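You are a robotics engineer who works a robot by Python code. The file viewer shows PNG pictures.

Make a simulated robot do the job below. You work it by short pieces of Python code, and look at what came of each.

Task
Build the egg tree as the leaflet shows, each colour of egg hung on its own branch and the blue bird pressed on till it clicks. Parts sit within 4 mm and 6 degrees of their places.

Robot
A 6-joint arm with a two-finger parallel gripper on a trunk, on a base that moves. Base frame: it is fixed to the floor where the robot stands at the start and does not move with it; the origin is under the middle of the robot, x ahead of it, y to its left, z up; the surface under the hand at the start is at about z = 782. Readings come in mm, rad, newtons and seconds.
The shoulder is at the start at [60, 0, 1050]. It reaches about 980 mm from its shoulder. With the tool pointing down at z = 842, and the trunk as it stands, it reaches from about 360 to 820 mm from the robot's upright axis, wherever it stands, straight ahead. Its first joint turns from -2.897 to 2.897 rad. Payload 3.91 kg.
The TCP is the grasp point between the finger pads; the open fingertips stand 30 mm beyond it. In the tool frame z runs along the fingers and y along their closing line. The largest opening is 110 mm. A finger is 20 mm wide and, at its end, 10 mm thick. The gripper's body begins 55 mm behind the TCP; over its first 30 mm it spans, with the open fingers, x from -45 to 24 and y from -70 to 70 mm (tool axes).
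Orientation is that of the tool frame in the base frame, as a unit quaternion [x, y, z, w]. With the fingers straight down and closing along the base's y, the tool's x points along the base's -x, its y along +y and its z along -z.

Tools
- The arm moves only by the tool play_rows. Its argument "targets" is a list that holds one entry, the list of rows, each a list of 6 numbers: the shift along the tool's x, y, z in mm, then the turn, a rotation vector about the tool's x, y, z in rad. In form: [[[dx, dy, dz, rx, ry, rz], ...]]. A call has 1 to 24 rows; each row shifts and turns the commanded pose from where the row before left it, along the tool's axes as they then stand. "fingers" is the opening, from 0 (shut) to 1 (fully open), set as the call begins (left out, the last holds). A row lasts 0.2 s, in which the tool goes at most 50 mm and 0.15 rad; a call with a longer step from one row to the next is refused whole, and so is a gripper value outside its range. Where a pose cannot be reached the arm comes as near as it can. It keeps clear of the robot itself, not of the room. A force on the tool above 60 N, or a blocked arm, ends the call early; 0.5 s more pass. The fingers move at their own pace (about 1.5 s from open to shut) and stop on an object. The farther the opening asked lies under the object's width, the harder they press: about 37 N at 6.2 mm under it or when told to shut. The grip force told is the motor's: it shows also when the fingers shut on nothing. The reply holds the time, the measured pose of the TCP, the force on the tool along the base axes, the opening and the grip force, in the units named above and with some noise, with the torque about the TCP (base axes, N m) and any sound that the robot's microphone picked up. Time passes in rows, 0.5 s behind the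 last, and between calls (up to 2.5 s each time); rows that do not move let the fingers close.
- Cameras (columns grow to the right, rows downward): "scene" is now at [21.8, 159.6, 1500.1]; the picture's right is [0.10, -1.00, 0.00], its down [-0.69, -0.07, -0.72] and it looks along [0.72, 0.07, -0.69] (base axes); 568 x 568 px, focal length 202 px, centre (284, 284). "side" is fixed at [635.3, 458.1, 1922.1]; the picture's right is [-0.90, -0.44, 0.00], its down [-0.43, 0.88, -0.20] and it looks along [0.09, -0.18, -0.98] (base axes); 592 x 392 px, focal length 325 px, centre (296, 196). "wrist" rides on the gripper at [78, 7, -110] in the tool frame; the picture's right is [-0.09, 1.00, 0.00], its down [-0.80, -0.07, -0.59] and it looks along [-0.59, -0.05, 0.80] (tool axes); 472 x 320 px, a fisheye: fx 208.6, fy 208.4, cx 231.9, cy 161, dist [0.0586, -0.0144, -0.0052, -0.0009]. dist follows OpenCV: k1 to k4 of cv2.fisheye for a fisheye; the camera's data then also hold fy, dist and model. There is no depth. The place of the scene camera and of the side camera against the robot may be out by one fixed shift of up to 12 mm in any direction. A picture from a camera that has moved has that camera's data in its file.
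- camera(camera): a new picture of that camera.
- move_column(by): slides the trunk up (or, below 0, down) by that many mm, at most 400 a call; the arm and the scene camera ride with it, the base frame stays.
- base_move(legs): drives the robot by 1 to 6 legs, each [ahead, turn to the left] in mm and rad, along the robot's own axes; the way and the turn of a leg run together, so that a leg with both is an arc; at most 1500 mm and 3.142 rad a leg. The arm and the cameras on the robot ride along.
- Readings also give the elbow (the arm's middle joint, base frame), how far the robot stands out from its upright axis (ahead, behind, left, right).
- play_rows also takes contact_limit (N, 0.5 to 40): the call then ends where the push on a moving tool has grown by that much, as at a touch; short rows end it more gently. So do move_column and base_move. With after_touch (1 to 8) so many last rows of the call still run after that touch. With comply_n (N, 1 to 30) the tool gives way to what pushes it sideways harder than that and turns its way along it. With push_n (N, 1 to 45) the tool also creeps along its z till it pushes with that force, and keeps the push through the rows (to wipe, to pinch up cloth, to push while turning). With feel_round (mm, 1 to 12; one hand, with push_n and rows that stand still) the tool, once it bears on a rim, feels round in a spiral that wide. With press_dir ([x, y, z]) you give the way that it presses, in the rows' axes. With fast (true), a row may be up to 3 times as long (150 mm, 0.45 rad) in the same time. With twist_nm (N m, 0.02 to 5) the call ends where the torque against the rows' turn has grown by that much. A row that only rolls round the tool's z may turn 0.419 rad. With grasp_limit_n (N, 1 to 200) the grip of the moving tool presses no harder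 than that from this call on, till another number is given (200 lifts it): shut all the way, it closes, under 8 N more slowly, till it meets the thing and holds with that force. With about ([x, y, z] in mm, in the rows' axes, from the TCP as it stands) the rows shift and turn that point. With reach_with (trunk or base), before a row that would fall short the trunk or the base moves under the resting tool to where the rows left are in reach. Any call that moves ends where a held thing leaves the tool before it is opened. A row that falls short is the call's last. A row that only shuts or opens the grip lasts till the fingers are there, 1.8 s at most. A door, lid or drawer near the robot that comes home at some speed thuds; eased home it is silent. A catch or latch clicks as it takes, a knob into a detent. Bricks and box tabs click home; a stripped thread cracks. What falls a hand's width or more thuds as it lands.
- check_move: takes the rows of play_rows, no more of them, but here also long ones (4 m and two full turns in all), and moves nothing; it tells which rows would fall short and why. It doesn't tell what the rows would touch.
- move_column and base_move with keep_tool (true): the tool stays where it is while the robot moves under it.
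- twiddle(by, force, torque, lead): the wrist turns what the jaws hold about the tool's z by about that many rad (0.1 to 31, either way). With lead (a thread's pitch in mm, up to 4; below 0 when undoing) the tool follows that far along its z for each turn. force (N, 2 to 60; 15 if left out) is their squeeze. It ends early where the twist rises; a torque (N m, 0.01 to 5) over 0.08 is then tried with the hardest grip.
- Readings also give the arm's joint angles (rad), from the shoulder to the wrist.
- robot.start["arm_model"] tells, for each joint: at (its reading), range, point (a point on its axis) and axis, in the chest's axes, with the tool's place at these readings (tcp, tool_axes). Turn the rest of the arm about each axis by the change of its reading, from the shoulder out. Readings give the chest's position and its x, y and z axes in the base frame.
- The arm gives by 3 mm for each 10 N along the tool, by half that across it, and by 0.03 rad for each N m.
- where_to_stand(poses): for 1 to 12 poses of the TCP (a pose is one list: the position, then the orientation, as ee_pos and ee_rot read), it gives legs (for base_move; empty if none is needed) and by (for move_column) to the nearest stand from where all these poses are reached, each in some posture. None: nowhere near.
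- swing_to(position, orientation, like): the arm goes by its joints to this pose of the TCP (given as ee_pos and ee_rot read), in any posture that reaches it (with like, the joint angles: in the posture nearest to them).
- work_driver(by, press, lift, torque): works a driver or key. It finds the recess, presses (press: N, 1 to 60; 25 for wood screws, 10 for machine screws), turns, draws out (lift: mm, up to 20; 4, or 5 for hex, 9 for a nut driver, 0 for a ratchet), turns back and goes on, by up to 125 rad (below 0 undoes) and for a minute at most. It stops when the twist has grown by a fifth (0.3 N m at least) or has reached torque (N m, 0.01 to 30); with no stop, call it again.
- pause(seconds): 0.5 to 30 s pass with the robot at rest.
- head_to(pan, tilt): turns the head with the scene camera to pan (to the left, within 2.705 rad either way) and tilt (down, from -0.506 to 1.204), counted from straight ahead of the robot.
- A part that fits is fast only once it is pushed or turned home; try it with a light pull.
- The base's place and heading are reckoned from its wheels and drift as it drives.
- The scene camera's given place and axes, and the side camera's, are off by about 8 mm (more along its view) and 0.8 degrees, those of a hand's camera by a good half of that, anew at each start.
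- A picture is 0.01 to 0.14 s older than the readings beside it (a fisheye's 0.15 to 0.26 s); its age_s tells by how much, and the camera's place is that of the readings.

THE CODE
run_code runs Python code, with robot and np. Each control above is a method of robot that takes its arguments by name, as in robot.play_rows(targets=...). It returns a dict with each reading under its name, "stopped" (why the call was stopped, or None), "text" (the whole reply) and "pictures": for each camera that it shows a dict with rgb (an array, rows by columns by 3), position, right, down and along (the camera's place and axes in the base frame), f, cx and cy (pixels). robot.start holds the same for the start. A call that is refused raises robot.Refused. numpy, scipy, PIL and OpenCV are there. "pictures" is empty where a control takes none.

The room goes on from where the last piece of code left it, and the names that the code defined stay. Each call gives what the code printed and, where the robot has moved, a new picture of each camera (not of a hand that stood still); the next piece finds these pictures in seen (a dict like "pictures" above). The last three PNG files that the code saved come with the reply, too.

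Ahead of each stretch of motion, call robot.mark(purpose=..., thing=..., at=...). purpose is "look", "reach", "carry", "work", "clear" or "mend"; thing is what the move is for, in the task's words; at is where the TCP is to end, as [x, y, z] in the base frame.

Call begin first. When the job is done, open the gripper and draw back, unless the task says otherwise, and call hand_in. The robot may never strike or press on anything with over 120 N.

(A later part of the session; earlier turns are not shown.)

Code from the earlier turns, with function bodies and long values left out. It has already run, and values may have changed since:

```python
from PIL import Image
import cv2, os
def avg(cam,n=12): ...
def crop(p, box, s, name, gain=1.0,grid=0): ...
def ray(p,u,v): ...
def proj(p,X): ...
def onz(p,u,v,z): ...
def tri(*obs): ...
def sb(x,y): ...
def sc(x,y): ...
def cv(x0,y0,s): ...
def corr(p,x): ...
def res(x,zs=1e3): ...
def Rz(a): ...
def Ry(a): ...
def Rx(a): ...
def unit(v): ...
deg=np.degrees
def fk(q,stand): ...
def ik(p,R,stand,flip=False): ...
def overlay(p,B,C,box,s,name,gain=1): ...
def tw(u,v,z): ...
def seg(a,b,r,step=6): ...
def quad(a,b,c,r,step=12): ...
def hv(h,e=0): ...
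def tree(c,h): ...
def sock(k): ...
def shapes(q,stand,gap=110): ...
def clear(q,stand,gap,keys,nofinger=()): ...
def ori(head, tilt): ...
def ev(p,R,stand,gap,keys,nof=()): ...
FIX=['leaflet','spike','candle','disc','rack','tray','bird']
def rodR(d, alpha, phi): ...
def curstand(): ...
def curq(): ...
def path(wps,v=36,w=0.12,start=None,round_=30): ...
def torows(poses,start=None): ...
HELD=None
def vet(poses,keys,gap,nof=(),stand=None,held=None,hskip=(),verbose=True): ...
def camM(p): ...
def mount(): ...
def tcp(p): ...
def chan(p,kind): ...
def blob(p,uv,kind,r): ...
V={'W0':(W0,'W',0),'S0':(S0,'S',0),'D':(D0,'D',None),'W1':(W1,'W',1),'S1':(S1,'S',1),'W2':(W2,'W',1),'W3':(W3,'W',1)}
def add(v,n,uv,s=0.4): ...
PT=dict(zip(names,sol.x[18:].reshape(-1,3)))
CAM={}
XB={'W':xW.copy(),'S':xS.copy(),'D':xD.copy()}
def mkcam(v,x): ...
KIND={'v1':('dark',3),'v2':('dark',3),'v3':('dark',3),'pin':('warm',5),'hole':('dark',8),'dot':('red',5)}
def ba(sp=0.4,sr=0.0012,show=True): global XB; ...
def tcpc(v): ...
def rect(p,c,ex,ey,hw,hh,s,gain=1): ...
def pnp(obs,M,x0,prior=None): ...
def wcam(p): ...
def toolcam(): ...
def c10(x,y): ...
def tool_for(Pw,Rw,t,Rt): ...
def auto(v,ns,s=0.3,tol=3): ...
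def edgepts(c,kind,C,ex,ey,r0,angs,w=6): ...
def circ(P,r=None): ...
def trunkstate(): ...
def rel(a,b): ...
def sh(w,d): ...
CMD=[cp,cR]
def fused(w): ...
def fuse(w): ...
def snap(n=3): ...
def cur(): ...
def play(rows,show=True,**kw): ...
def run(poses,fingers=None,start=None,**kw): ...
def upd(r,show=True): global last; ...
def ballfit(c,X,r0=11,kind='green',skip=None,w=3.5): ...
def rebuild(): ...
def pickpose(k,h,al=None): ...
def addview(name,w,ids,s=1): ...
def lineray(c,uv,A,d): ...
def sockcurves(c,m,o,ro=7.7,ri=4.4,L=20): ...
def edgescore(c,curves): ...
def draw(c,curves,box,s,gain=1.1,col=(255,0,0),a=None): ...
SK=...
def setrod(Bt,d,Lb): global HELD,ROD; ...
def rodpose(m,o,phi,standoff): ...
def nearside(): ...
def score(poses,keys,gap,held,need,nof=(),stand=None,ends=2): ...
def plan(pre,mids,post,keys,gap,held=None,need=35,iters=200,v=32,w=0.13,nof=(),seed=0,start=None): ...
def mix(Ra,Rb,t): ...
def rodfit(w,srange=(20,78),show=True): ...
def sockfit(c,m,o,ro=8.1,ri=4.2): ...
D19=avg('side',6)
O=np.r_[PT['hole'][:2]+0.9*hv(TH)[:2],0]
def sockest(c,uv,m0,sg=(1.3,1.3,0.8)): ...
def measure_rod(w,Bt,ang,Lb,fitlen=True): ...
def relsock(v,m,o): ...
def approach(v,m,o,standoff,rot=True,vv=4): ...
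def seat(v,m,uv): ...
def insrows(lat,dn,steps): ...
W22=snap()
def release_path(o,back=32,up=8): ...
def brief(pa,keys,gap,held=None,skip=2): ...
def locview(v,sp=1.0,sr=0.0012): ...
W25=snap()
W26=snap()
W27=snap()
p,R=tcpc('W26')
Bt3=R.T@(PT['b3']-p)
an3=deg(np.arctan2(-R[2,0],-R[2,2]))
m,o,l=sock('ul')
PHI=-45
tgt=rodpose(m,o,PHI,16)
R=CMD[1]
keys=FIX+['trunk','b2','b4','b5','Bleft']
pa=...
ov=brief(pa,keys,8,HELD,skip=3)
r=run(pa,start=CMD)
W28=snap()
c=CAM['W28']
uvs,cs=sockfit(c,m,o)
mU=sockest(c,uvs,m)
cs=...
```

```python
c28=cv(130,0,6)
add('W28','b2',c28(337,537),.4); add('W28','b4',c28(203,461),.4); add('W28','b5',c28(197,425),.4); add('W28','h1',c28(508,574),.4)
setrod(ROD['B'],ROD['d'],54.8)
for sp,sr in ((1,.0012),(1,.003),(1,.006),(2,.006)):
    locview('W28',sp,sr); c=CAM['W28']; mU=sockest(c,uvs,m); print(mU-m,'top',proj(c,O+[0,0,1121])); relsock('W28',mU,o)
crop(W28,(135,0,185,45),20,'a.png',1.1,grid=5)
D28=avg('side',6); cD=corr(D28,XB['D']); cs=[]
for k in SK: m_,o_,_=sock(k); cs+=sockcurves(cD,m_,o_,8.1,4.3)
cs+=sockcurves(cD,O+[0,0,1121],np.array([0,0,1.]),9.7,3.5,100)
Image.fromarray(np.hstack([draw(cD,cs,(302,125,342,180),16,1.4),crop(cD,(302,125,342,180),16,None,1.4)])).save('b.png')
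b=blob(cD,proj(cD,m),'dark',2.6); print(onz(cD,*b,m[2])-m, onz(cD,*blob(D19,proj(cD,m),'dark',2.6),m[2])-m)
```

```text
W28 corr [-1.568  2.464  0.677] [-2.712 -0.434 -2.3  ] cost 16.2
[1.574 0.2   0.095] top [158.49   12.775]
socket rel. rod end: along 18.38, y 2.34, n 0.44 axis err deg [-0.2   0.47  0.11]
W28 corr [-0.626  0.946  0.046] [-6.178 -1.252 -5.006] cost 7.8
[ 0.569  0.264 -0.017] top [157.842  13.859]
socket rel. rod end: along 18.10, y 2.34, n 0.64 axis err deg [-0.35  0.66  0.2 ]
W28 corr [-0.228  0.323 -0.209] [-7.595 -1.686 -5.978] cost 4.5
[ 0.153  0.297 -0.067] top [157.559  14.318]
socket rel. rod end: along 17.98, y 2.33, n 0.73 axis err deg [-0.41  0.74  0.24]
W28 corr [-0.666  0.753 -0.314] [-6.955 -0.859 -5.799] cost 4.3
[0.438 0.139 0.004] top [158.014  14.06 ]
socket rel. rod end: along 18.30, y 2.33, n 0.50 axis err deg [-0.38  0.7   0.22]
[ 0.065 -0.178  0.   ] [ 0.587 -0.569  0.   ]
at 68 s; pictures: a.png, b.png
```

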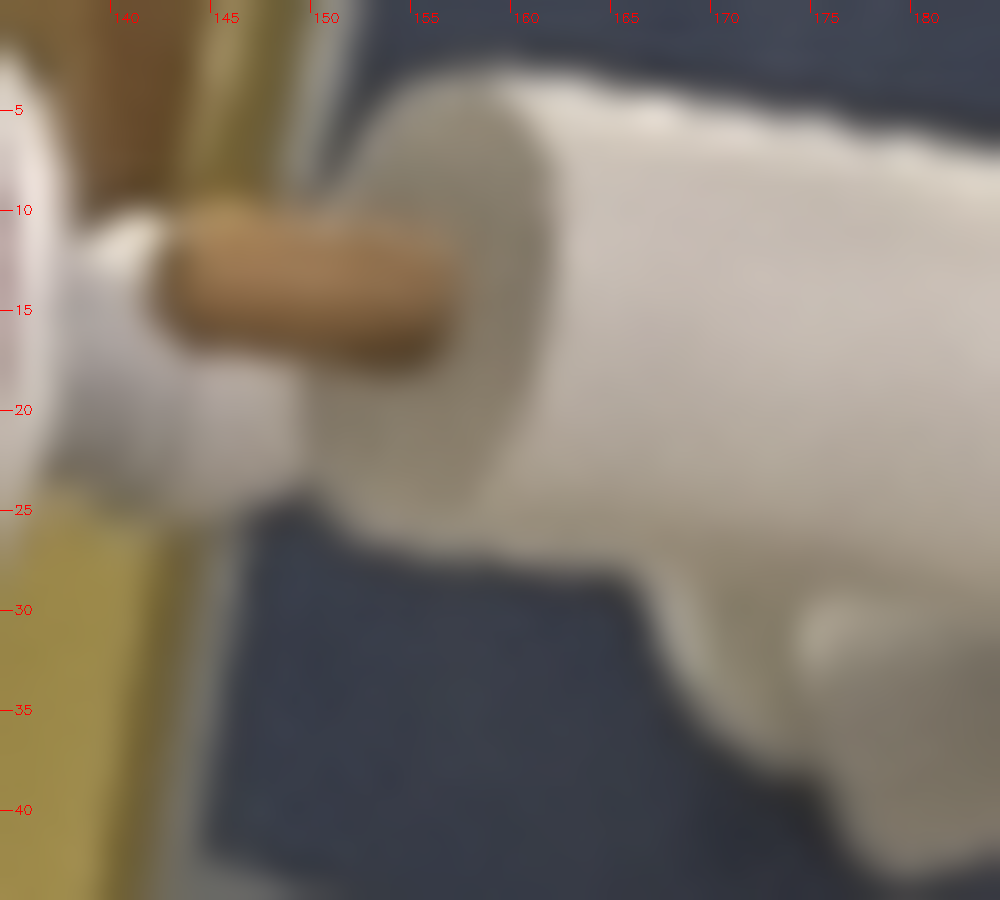

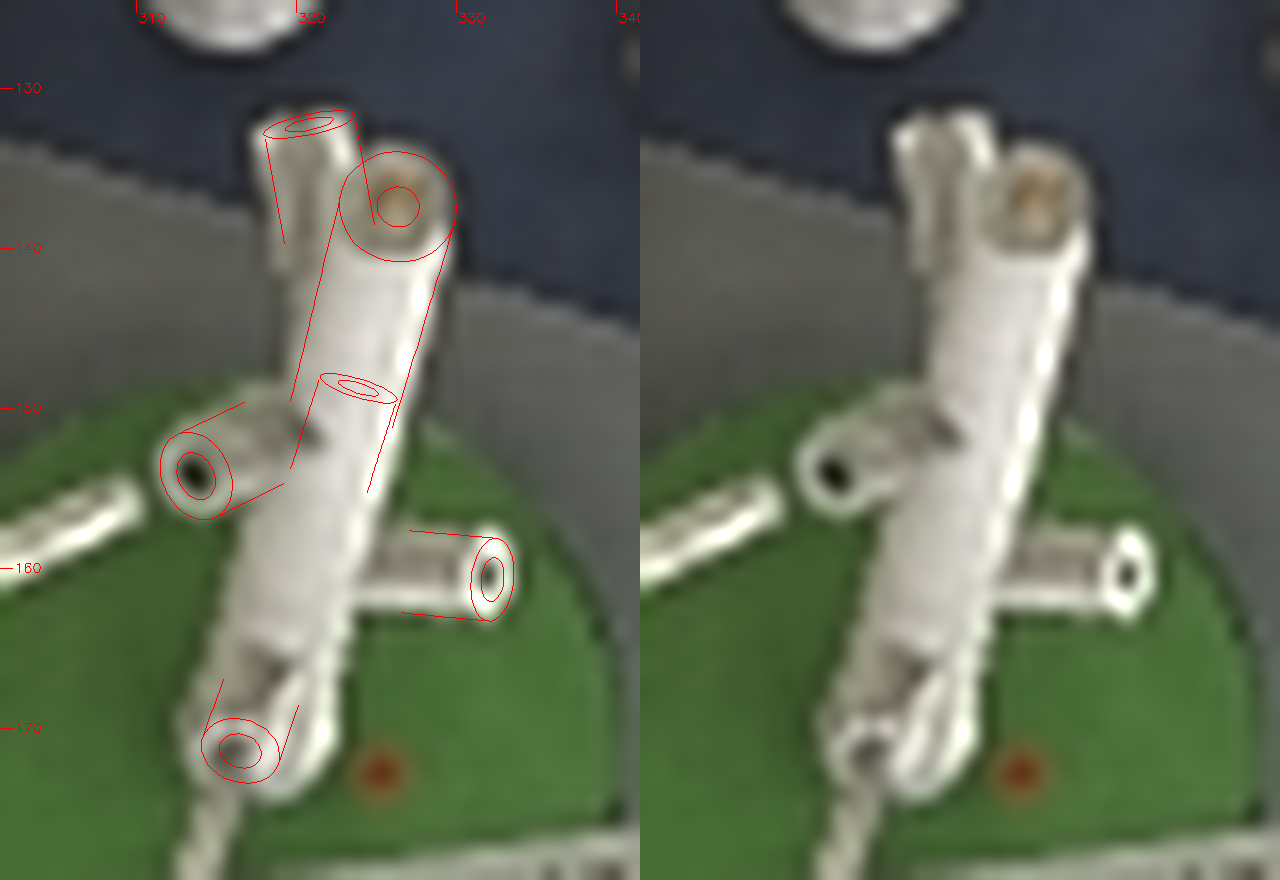

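```python
locview('W28',1,.005); mU=sockest(CAM['W28'],uvs,m)
r=play(approach('W28',mU,o,4.5,vv=6),contact_limit=3)
W29=snap(); V['W29']=(W29,'W',1); XB['W29']=XB['W28']; c=mkcam('W29',XB); uvs,cs=sockfit(c,mU,o)
D29=avg('side',4)
Image.fromarray(np.hstack([draw(c,cs,(210,40,250,85),12,1.2),crop(W29,(210,40,250,85),12,None,1.2),crop(D29,(296,140,323,167),20,None,1.4)])).save('a.png')
```

```text
W28 corr [-0.299  0.432 -0.164] [-7.346 -1.606 -5.814] cost 5.0
socket rel. rod end: along 18.01, y 2.33, n 0.71 axis err deg [-0.4   0.72  0.23]
t 69.4 pos [741.5, 232.2, 1114.0] F [-0.9, -0.3, -0.2] T [-0.01, -0.01, 0.0] gap 6.8 19.9 q [-0.553, 0.798, 0.0, 0.951, -0.609, 1.689, 0.061] chest [83.6, 0.9, 1050.6] stopped None {}
sock blob [228.894  60.188] edge [229.321  60.454] radii [7.743 3.801]
at 69 s; pictures: scene, wrist, side, a.png
```

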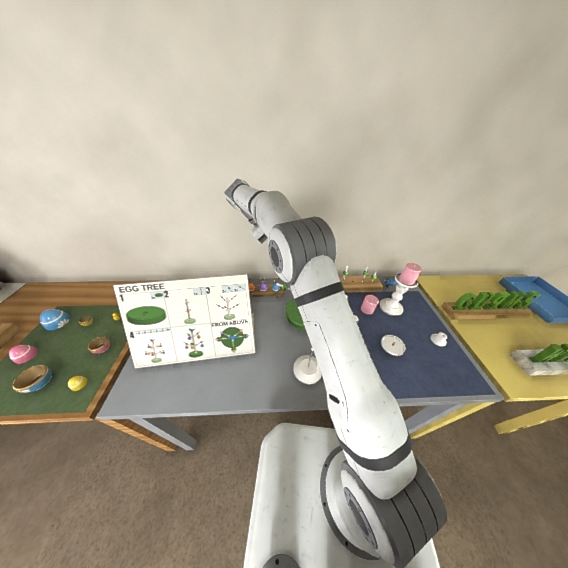

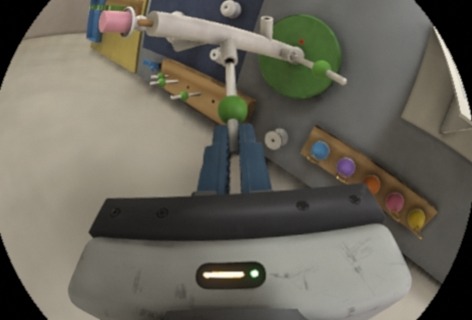

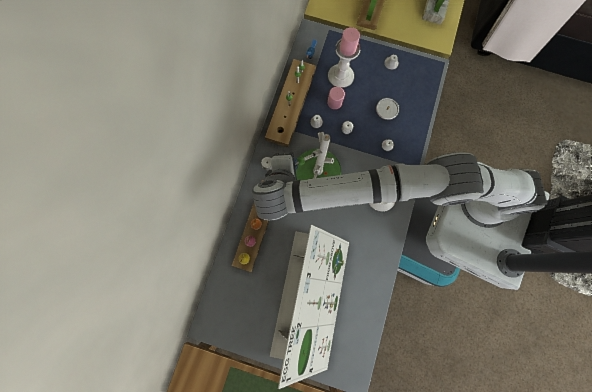

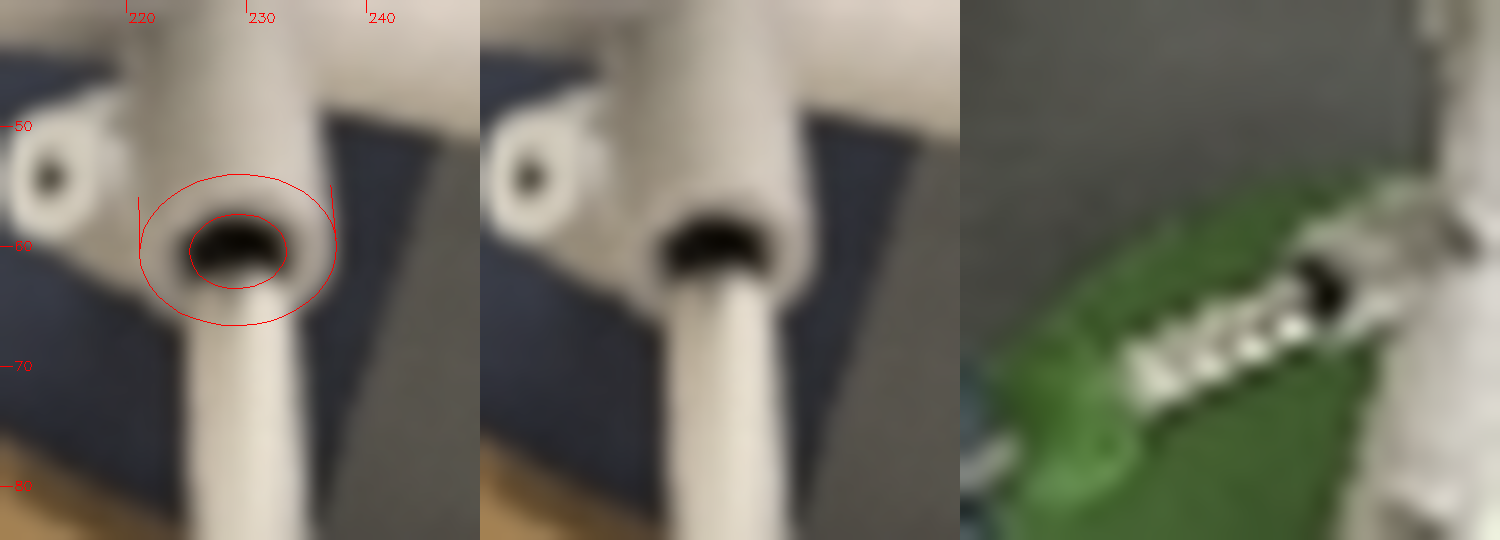

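```python
seat('W29',mU,(229.1,60.6)); e,dn=relsock('W29',mU,o); so=e@ROD['d']; lat=e-ROD['d']*so
assert np.linalg.norm(lat)<1.5
robot.mark(purpose='work',thing='short branch for the upper left socket',at=[float(v) for v in rodpose(mU,o,PHI,-25)[0]])
p0,R0=cur()
def steps(so): return [so/3]*3+[1.5,1.5,2,3,3,3,3,2.5,2,1.2,1.2,1.2,1.2,1.2,1.2]
r=play(insrows(lat,dn,steps(so)),contact_limit=2)
W30=snap(); p,R=tcp(W30); print('depth',(R0.T@(p-p0))@dn-so)
D30=avg('side',3)
def mouthdepth(w,guess):
    tc=dict(toolcam(),f64=w['f64']); f=lambda x:sockcurves(tc,ROD['E']-x[0]*ROD['d']+[0,x[1],0],-ROD['d'],8.0,4.9,10)
    best=max([(edgescore(tc,f([a,b])),a,b) for a in np.arange(guess-5,guess+5,.25) for b in np.arange(-1,1.1,.25)]); print('visual depth',best[1:]); return tc,f(best[1:])
tc_,cs=mouthdepth(W30,24); tc2,cs2=None,None
Image.fromarray(np.hstack([draw(tc_,cs,(205,50,255,125),10,1.2),crop(W30,(205,50,255,125),10,None,1.2),crop(D30,(292,125,342,200),10,None,1.4)])).save('a.png')
print(ballfit(dict(toolcam(),f64=W30['f64']),ROD['B'],skip=ROD['d']),proj(toolcam(),ROD['B']))
```

```text
shift [-0.236  0.33  -0.304]
socket rel. rod end: along 4.68, y 0.09, n 0.51 axis err deg [-0.2   0.1   0.11]
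t 71.2 pos [737.5, 227.3, 1111.3] F [0.4, 0.0, 0.4] T [-0.02, 0.02, 0.03] gap 6.8 19.6 q [-0.548, 0.782, 0.0, 0.988, -0.611, 1.67, 0.07] chest [83.5, 0.9, 1050.6] stopped stopped in row 6: the force on the tool changed by as much as was asked; the commanded pose now lies on the row's line, as far along as the tool got {'stopped in row 6': "the force on the tool changed by as much as was asked; the commanded pose now lies on the row's line, as far along as the tool got"}
depth 1.8693717708240518
visual depth (np.float64(23.5), np.float64(-0.25))
(array([231.937, 109.675]), np.float64(11.517009596843153), np.float64(0.41457905947579804)) [232.134 109.476]
at 71 s; pictures: scene, wrist, side, a.png
```

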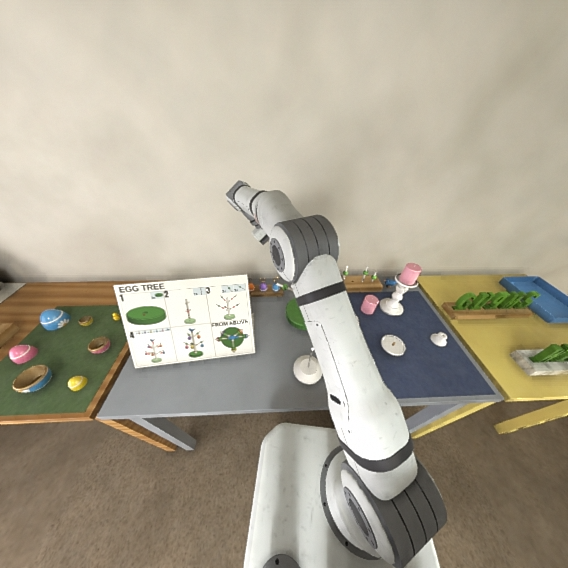

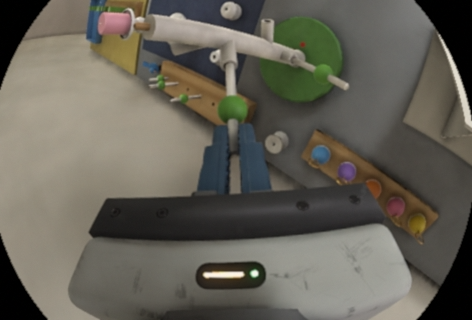

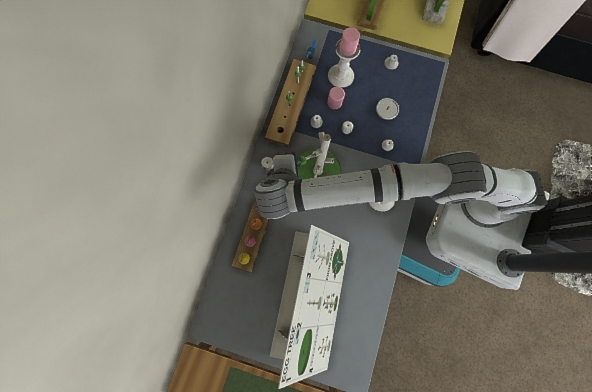

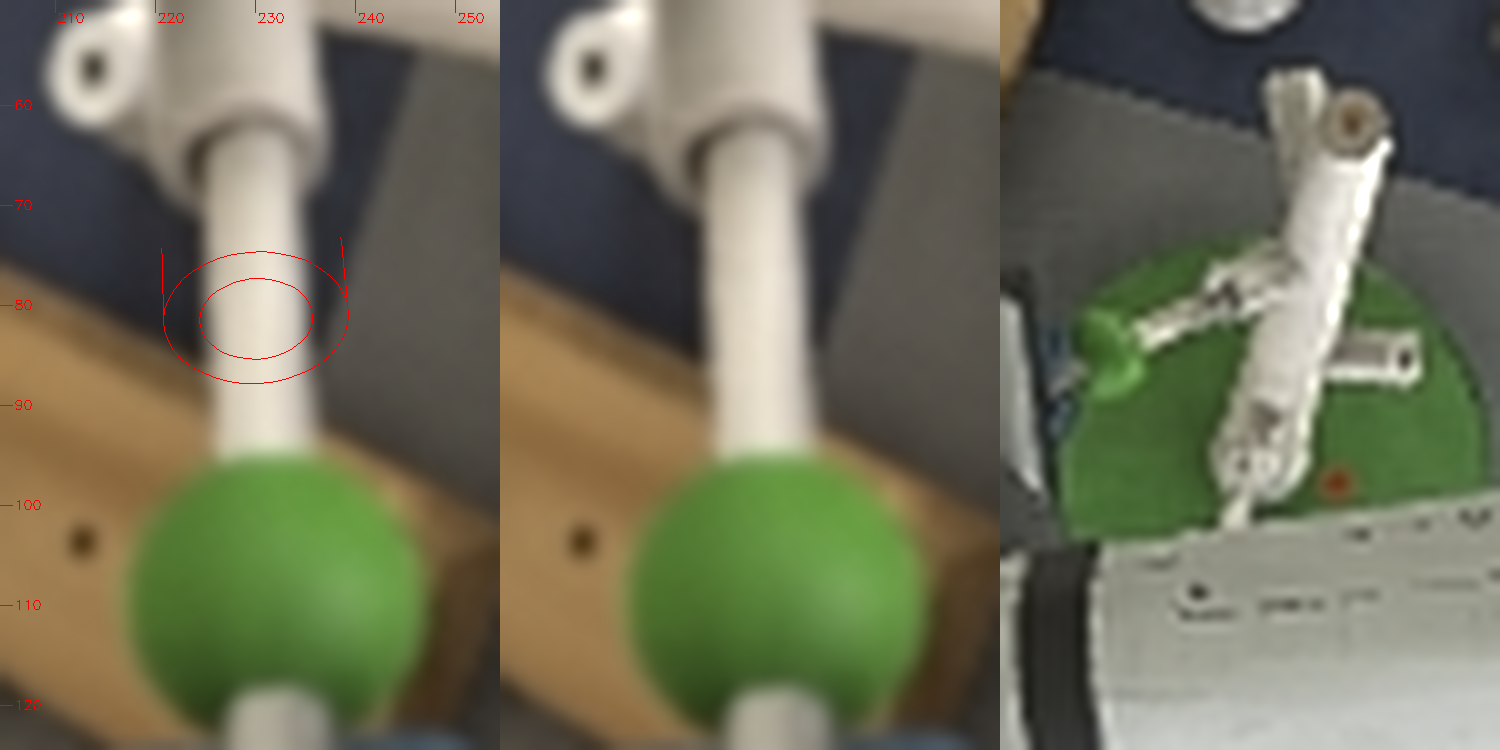

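```python
V['W30']=(W30,'W',1); XB['W30']=XB['W28']; auto('W30',['dot','gob','v3','v2']); locview('W30',1,.005); c=CAM['W30']
print(proj(c,mU),proj(toolcam(),ROD['E'])); relsock('W30',mU,o)
cD=corr(D30,XB['D']); p,R=tcpc('W30'); sdir=unit(np.cross(o,mU-cD['position'])); print('side-lateral dir in tool',R.T@sdir,'n',unit(np.cross([0,1,0],ROD['d']))@(R.T@sdir))
ims=[]
for D_ in (D28,D29,D30):
    a=rect(corr(D_,XB['D']),mU+o*15,sdir,-o,18,45,9,1.4); cv2.line(a,(162,0),(162,810),(255,0,0),1); ims.append(a)
Image.fromarray(np.hstack(ims)).save('a.png')
Image.fromarray(np.hstack([draw(c,sockcurves(c,mU,o,8,4.9,10),(214,52,244,78),22,1.2),crop(W30,(214,52,244,78),22,None,1.2)])).save('b.png')
```

```text
W30 dot [303.3  43.6] [-1.15  0.53] 
W30 gob [273.8 142.8] [-0.41  0.88] 
W30 v3 [214.7  55.2] [-0.86  1.16] 
W30 v2 [227.1   7.6] [-1.31  0.83] 
W30 corr [0.038 0.077 0.245] [-2.926 -0.642  0.334] cost 0.6
[229.039  66.539] [229.252  64.12 ]
socket rel. rod end: along -2.90, y -0.36, n -0.50 axis err deg [ 0.09 -0.25 -0.05]
side-lateral dir in tool [ 0.384  0.899 -0.211] n 0.4378440428035372
at 71 s; pictures: a.png, b.png
```

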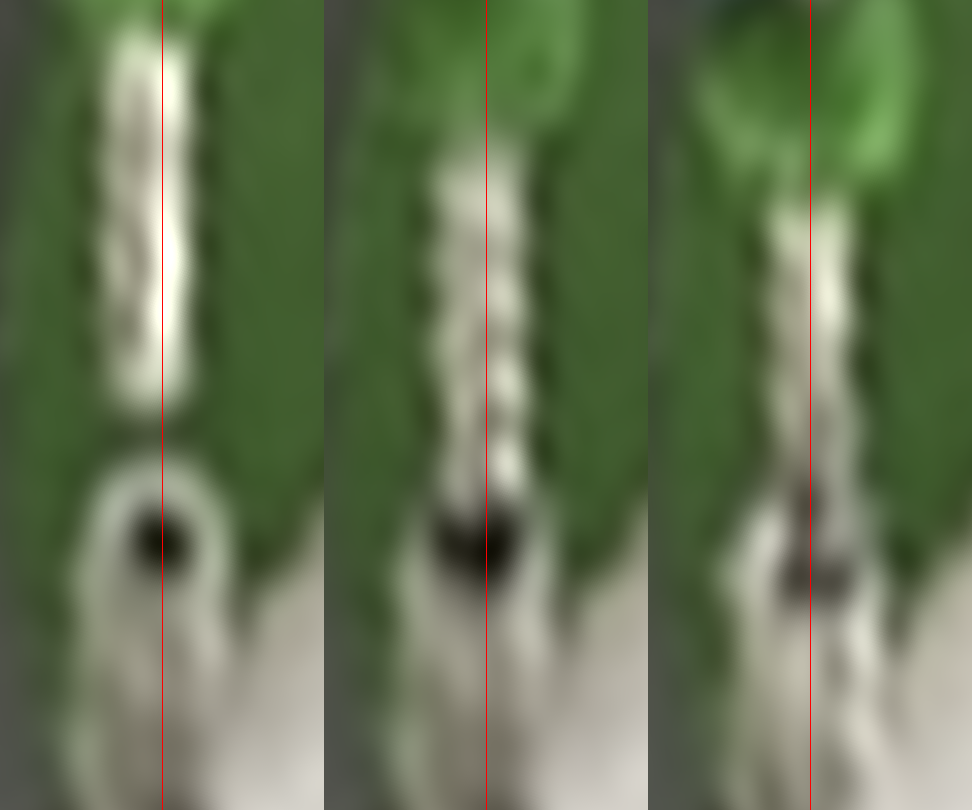

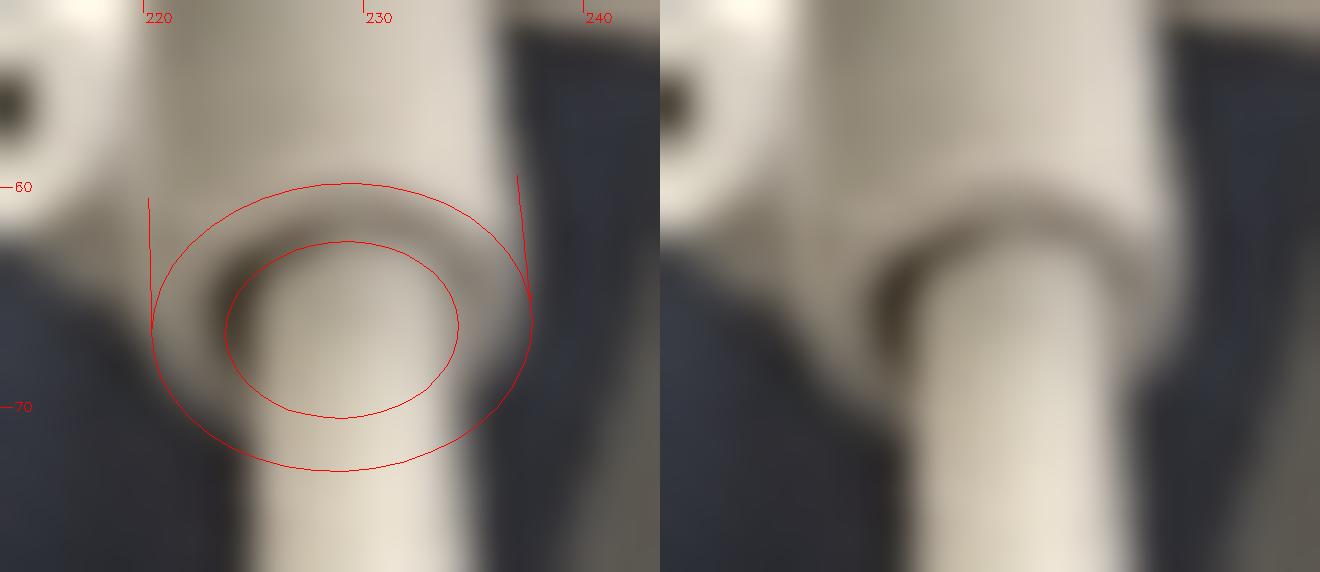

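```python
r=play(insrows(np.array([0,-0.9,0]),dn,[-1.0,0.8,1.2,1.5,2,3,3,3,3,2.5,2,1.2,1.2,1.2,1.2,1.2,1.2]),contact_limit=2)
W31=snap(); p,R=tcp(W31); print('depth',(R0.T@(p-p0))@dn-so)
D31=avg('side',3)
tc_,cs=mouthdepth(W31,(R0.T@(p-p0))@dn-so)
Image.fromarray(np.hstack([draw(tc_,cs,(205,50,255,125),10,1.2),crop(W31,(205,50,255,125),10,None,1.2),crop(D31,(292,125,342,200),10,None,1.4)])).save('a.png')
print(ballfit(dict(toolcam(),f64=W31['f64']),ROD['B'],skip=ROD['d']),proj(toolcam(),ROD['B']))
```

```text
t 74.8 pos [728.9, 208.8, 1097.6] F [0.2, 0.5, 0.4] T [0.0, 0.04, 0.02] gap 6.8 19.5 q [-0.532, 0.733, 0.0, 1.108, -0.613, 1.602, 0.098] chest [83.5, 0.9, 1050.6] stopped stopped in row 16: the force on the tool changed by as much as was asked; the commanded pose now lies on the row's line, as far along as the tool got {'stopped in row 16': "the force on the tool changed by as much as was asked; the commanded pose now lies on the row's line, as far along as the tool got"}
depth 25.407600951398198
visual depth (np.float64(20.407600951398198), np.float64(-0.25))
(array([231.994, 109.397]), np.float64(11.576582408322853), np.float64(0.34099619032520817)) [232.134 109.476]
at 75 s; pictures: scene, wrist, side, a.png
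```

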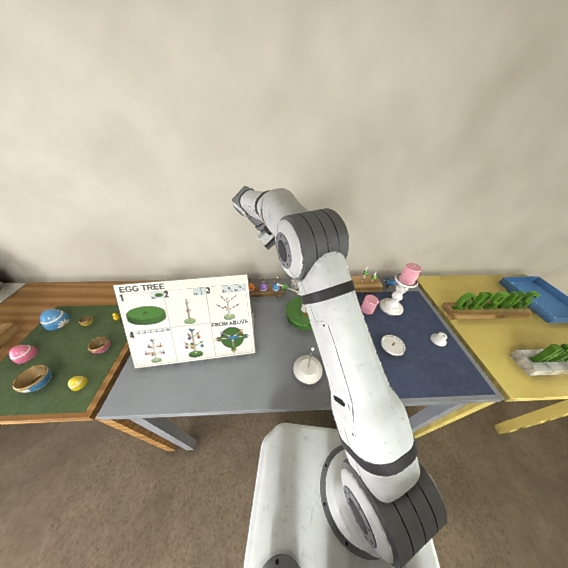

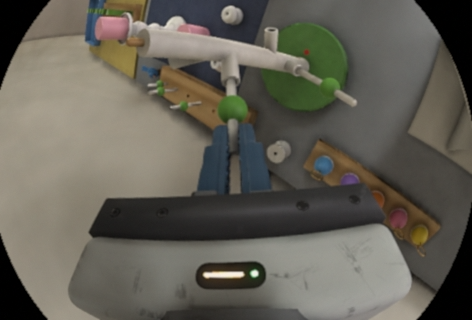

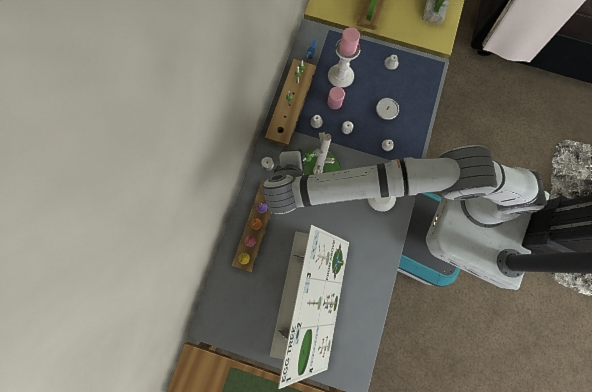

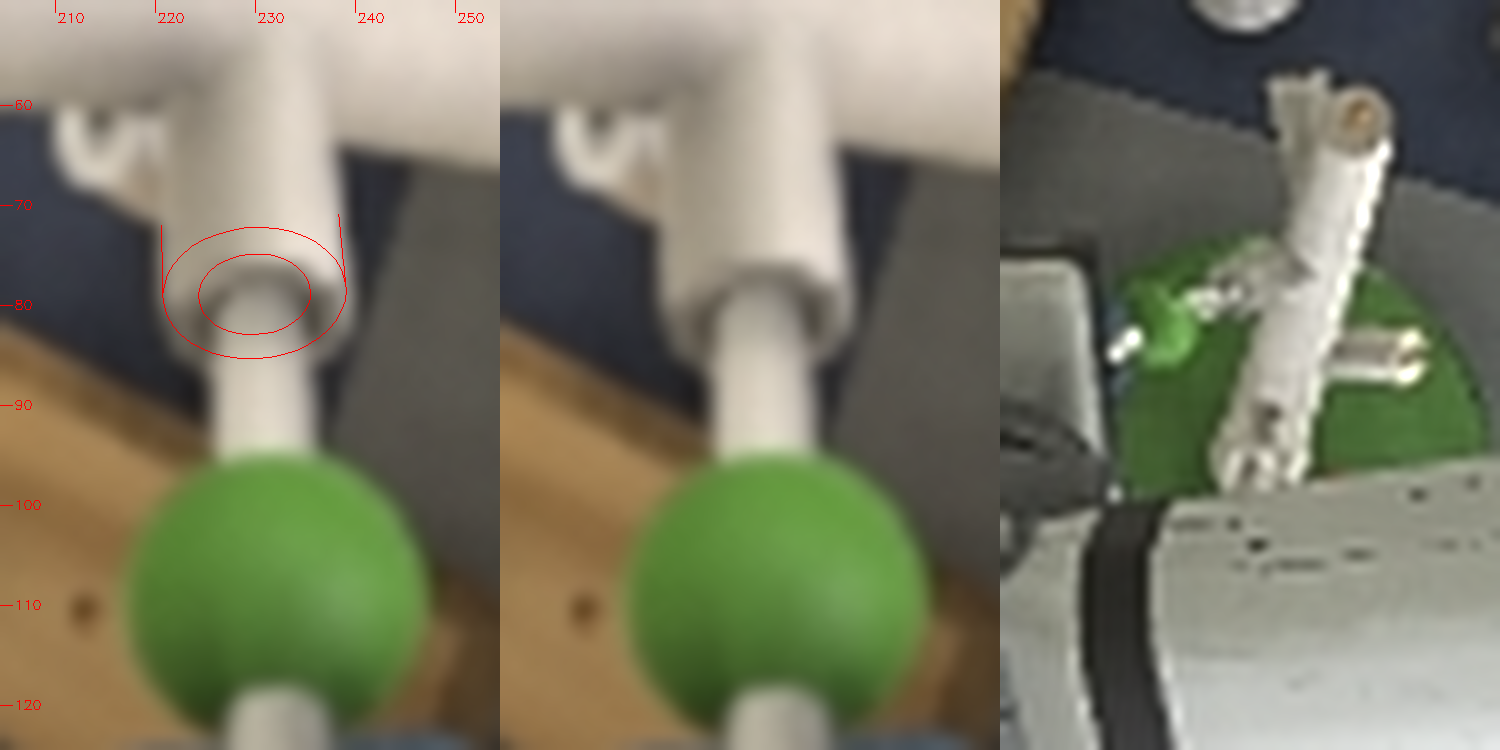

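```python
ROD3=dict(ROD); ROD1={'B':np.array([21.802,-0.14,38.278]),'d':unit([.688,-.005,.725]),'E':np.array([80.38,-.595,100.007]),'L':85.1}
def depthimg(w,rod):
    tc=dict(toolcam(),f64=w['f64']); a=rect(tc,rod['E']-24*rod['d'],[0,1,0],-rod['d'],13,20,16,1.25)
    for dd in (20,22,24,26,28):
        y=int((dd-24+20)*16); cv2.line(a,(0,y),(50,y),(255,0,0),1); cv2.putText(a,str(dd),(52,y+4),0,.45,(255,0,0),1)
    cv2.circle(a,(13*16,19*16),8*16,(255,0,0),1); cv2.circle(a,(13*16,19*16),int(5.6*16),(255,0,0),1)
    return a
Image.fromarray(np.hstack([depthimg(W22,ROD1),depthimg(W31,ROD3)])).save('a.png')
```

```text
at 75 s; pictures: a.png
```

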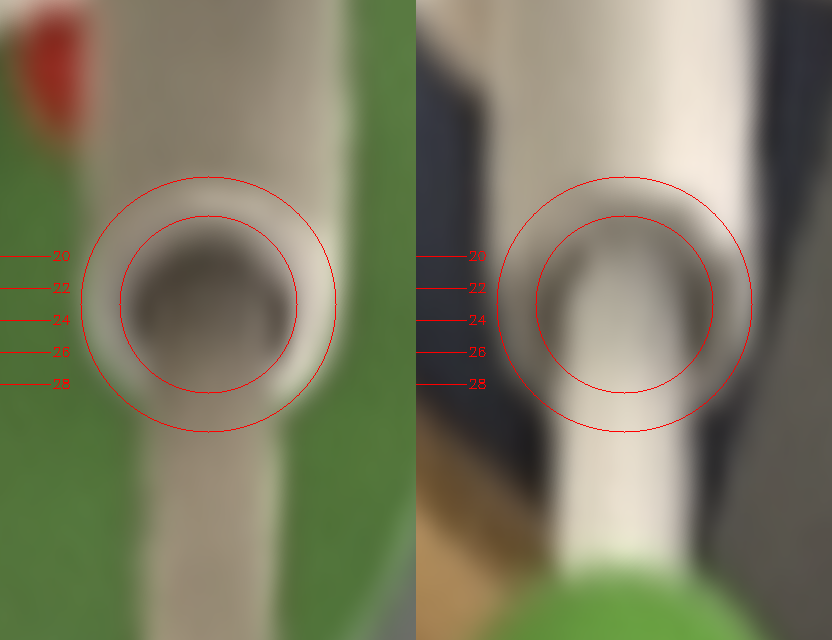

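```python
SK={k:(v[0],34,v[2],99 if v[3]>80 else 69) for k,v in SK.items()}; rebuild()
AL=22; pg,Rb=pickpose(5,-18); pre=(pg-25*Rb[:,2]+[0,0,28],Rb)
keys=FIX+['trunk','b2','b4','Bleft','Bul']
a=release_path(o); R=a[1]
pa=plan([a],[([770,190,1200],mix(R,Rb,.4)),([870,-120,1120],mix(R,Rb,.95))],[pre],keys,24,need=36,v=35)
pa=[(CMD[0].copy(),CMD[1].copy())]+pa
ov=brief(pa,keys,24,skip=3); print([x[5] for x in ov]); print(ev(pg,Rb,curstand(),24,['candle']))
```

```text
plan score 215.0 199
n 26 max dq 0.08 min lim 0.33 clear [(20.9, 'b4/fl'), (27.4, 'candle/body'), (37.4, 'candle/rail')] held None
[(5.1, 'Bul/fl'), (5.1, 'Bul/fl'), (23.3, 'Bul/fl'), (53.4, 'Bul/fl'), (85.4, 'Bul/fl'), (107.6, 'Bul/fl'), (112.6, 'Bul/fl'), (103.2, 'trunk/fl'), (89.6, 'trunk/fl'), (86.1, 'trunk/fl'), (94.0, 'trunk/fl'), (96.1, 'trunk/rail'), (99.1, 'trunk/rail'), (108.1, 'wall/rail'), (100.8, 'wall/rail'), (93.6, 'wall/rail'), (86.6, 'wall/rail'), (79.8, 'wall/rail'), (73.1, 'wall/rail'), (66.8, 'wall/rail'), (61.1, 'wall/rail'), (55.7, 'wall/rail'), (50.5, 'wall/rail'), (37.4, 'candle/rail'), (27.4, 'candle/body'), (20.9, 'b4/fl')]
(24.0, 'candle/body', 0.73)
at 75 s; pictures: none, as the robot has not moved
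```

```python
robot.mark(purpose='clear',thing='short branch in the upper left socket',at=[float(v) for v in a[0]])
r=run(pa[:3],fingers=0.22,start=CMD)
W32=snap()
robot.mark(purpose='reach',thing='short branch for the upper right socket',at=[float(v) for v in pg])
r=run(pa[3:],start=CMD); assert not r['stopped']
W33=snap(); addview('W33',W33,[2,4,5]); locview('W33',1,.004); p,R=tcpc('W33'); err=p-CMD[0]; print('vs cmd',err); assert np.linalg.norm(err)<5
r=run(path([(pg-err*0.7,Rb)],v=14,start=CMD),start=CMD)
W34=snap(); addview('W34',W34,[2,4,5]); locview('W34',1,.004); p,R=tcpc('W34'); print('ball in tool',R.T@(PT['b5']-p),p-pg)
crop(W32,(130,0,370,140),5,'a.png',1.1,grid=10)
```

```text
t 76.1 pos [736.7, 233.1, 1140.1] F [-0.6, -0.5, -1.5] T [0.01, 0.0, 0.01] gap 24.8 0.0 q [-0.553, 0.747, 0.0, 0.956, -0.586, 1.682, 0.051] chest [84.1, 1.0, 1050.6] stopped None {}
t 81.1 pos [901.1, -205.3, 935.7] F [-0.1, 0.2, -0.1] T [0.0, 0.0, 0.03] gap 24.8 0.1 q [0.276, 0.988, 0.0, 0.991, 0.047, 0.784, -0.12] chest [83.8, 0.9, 1050.7] stopped None {}
W33 corr [ 0.051  1.039 -0.948] [-2.188  0.433  1.378] cost 1.8
vs cmd [-1.695  0.638  1.992]
t 82.5 pos [911.1, -209.0, 882.4] F [-0.4, 0.6, 1.2] T [0.02, 0.03, 0.0] gap 24.8 0.1 q [0.274, 1.087, 0.0, 0.941, 0.047, 0.737, -0.122] chest [83.8, 0.8, 1050.7] stopped None {}
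W34 corr [1.477 1.362 0.264] [-4.122  0.205 -0.899] cost 3.2
ball in tool [10.921 -1.574 44.249] [ 1.097  1.119 -0.579]
at 83 s; pictures: scene, wrist, side, a.png
```

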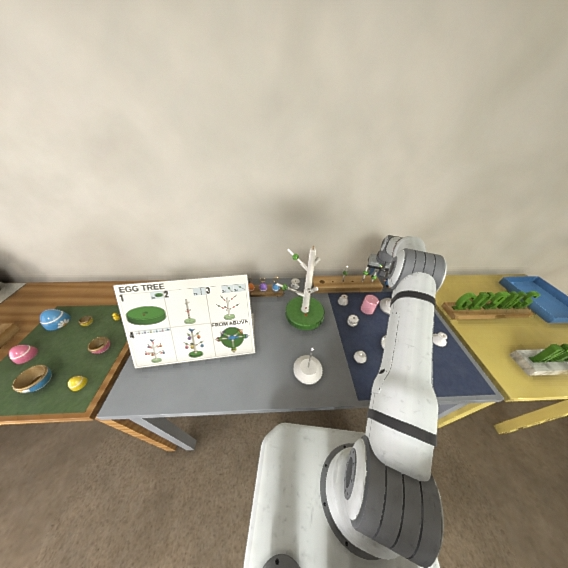

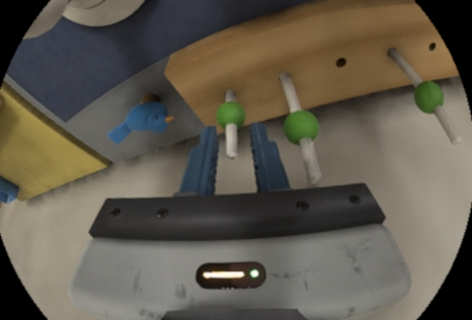

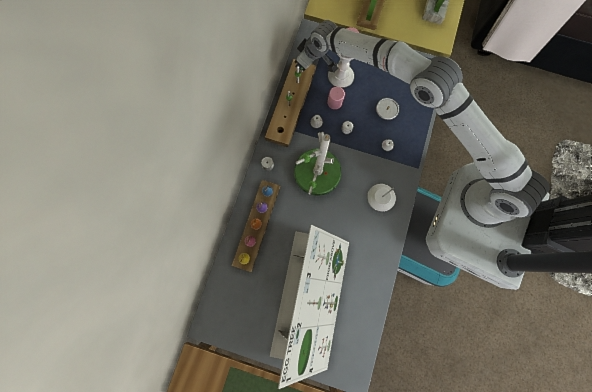

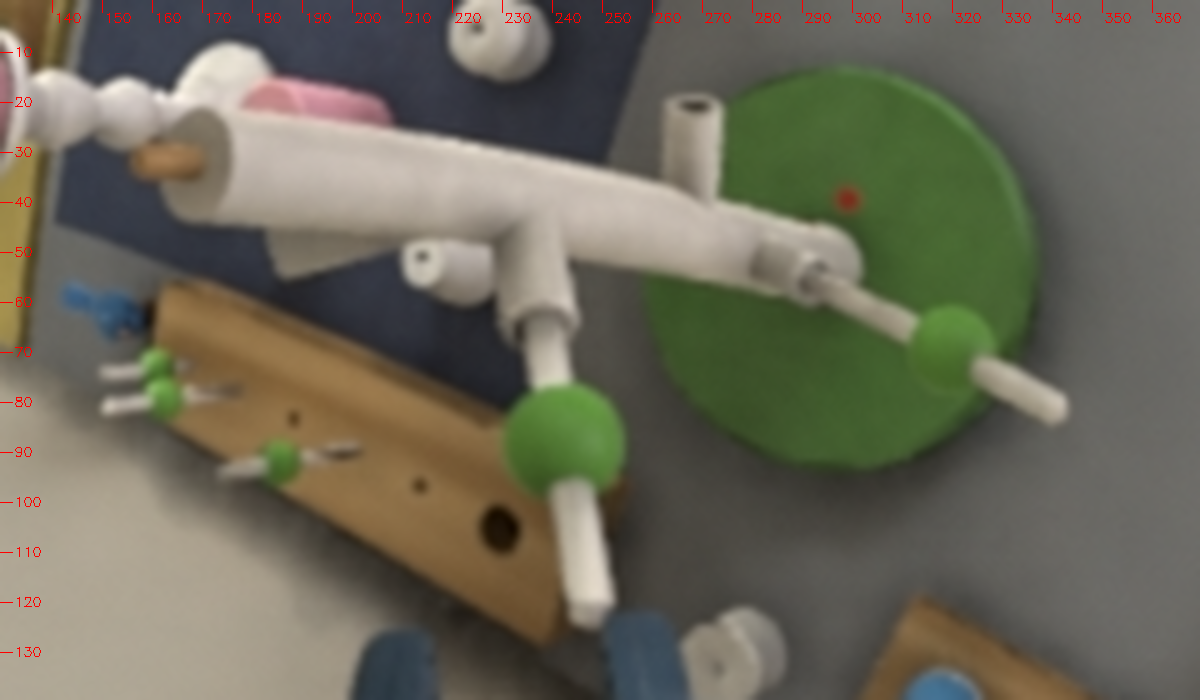

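```python
r=play([[0,-1.3,0,0,0,0],[0]*6,[0]*6,[0]*6],fingers=0.0)
W35=snap(); addview('W35',W35,[2,4]); XB['W35']=XB['W34']; locview('W35',1,.004)
assert 5<r['finger_gap']<8.5
robot.mark(purpose='carry',thing='short branch for the upper right socket',at=[750,50,1120])
p,R=cur()
r=run([(p+[0,0,5*i],R) for i in range(1,9)],contact_limit=6)
W36=snap(); print(tcp(W36)[0]-tcp(W35)[0]); addview('W36',W36,[2,4]); locview('W36',1,.004)
p,R=tcpc('W35'); Bt5=R.T@(PT['b5']-p); an5=deg(np.arctan2(-R[2,0],-R[2,2])); print(Bt5,an5)
print(ballfit(dict(toolcam(),f64=W35['f64']),Bt5,skip=R[2]),proj(toolcam(),Bt5))
measure_rod(W36,Bt5,an5,55)
Image.fromarray(np.hstack([crop(w,(195,50,275,170),5.5,None,1.2,grid=10) for w in (W34,W35,W36)])).save('a.png')
SK['ur']=(-56.3,34,1072,69); m,o,l=sock('ur')
for ph in range(15,91,15):
    print(ph,[ev(*rodpose(m,o,ph,s),curstand(),24,FIX+['trunk','Bleft','Bul']) for s in (-26,25)],ik(*rodpose(m,o,ph,0),curstand()))
crop(W34,(95,80,190,155),12,'b.png',1.3,grid=10)
```

```text
t 83.9 pos [911.3, -210.7, 882.8] F [-0.6, -0.1, 0.7] T [-0.05, 0.0, -0.01] gap 6.7 32.9 q [0.274, 1.087, 0.0, 0.939, 0.047, 0.738, -0.122] chest [83.6, 0.8, 1050.7] stopped None {'mean force': [-0.03, 0.1, 0.61]}
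W35 corr [ 1.613 -0.877  1.569] [-0.166 -1.041 -2.028] cost 3.6
t 86.1 pos [910.6, -209.9, 921.4] F [0.2, 0.3, 0.7] T [-0.02, 0.0, 0.02] gap 6.7 32.2 q [0.274, 1.042, 0.0, 0.923, 0.045, 0.799, -0.119] chest [83.7, 0.8, 1050.6] stopped None {}
[-0.507  0.284 37.929]
W36 corr [ 1.24  -1.497  1.726] [ 1.194 -2.362  0.085] cost 4.6
[10.09  -0.66  42.415] 21.724280991210975
(array([232.324, 115.992]), np.float64(11.005427629042353), np.float64(0.8353499504240348)) [231.542 117.218]
slid 1.66 ball r 11.03 0.85 n ok 16 y fit [-0.003  0.071] len 53.3
{'B': array([10.676,  0.209, 43.97 ]), 'd': array([ 0.37 , -0.003,  0.929]), 'E': array([30.405,  0.036, 93.484]), 'L': np.float64(53.3)}
15 [(37.9, 'trunk/fr', 1.76), (69.6, 'wall/rail', 1.95)] [0.099 0.817 0.85  0.499 1.845 0.584]
30 [(37.9, 'trunk/fr', 1.69), (79.8, 'wall/rail', 1.86)] [0.125 0.78  0.937 0.575 1.774 0.313]
45 [(37.8, 'trunk/fr', 1.66), (87.9, 'trunk/fr', 1.82)] [0.151 0.763 0.997 0.659 1.737 0.04 ]
60 [(37.8, 'trunk/fr', 1.67), (87.9, 'trunk/fr', 1.81)] [ 0.175  0.766  1.031  0.744  1.735 -0.229]
75 [(37.7, 'trunk/fr', 1.7), (87.8, 'trunk/fr', 1.83)] [ 0.194  0.786  1.038  0.825  1.763 -0.49 ]
90 [(37.7, 'trunk/fr', 1.75), (87.8, 'trunk/fr', 1.88)] [ 0.208  0.822  1.019  0.898  1.818 -0.738]
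at 86 s; pictures: scene, wrist, side, a.png, b.png
```

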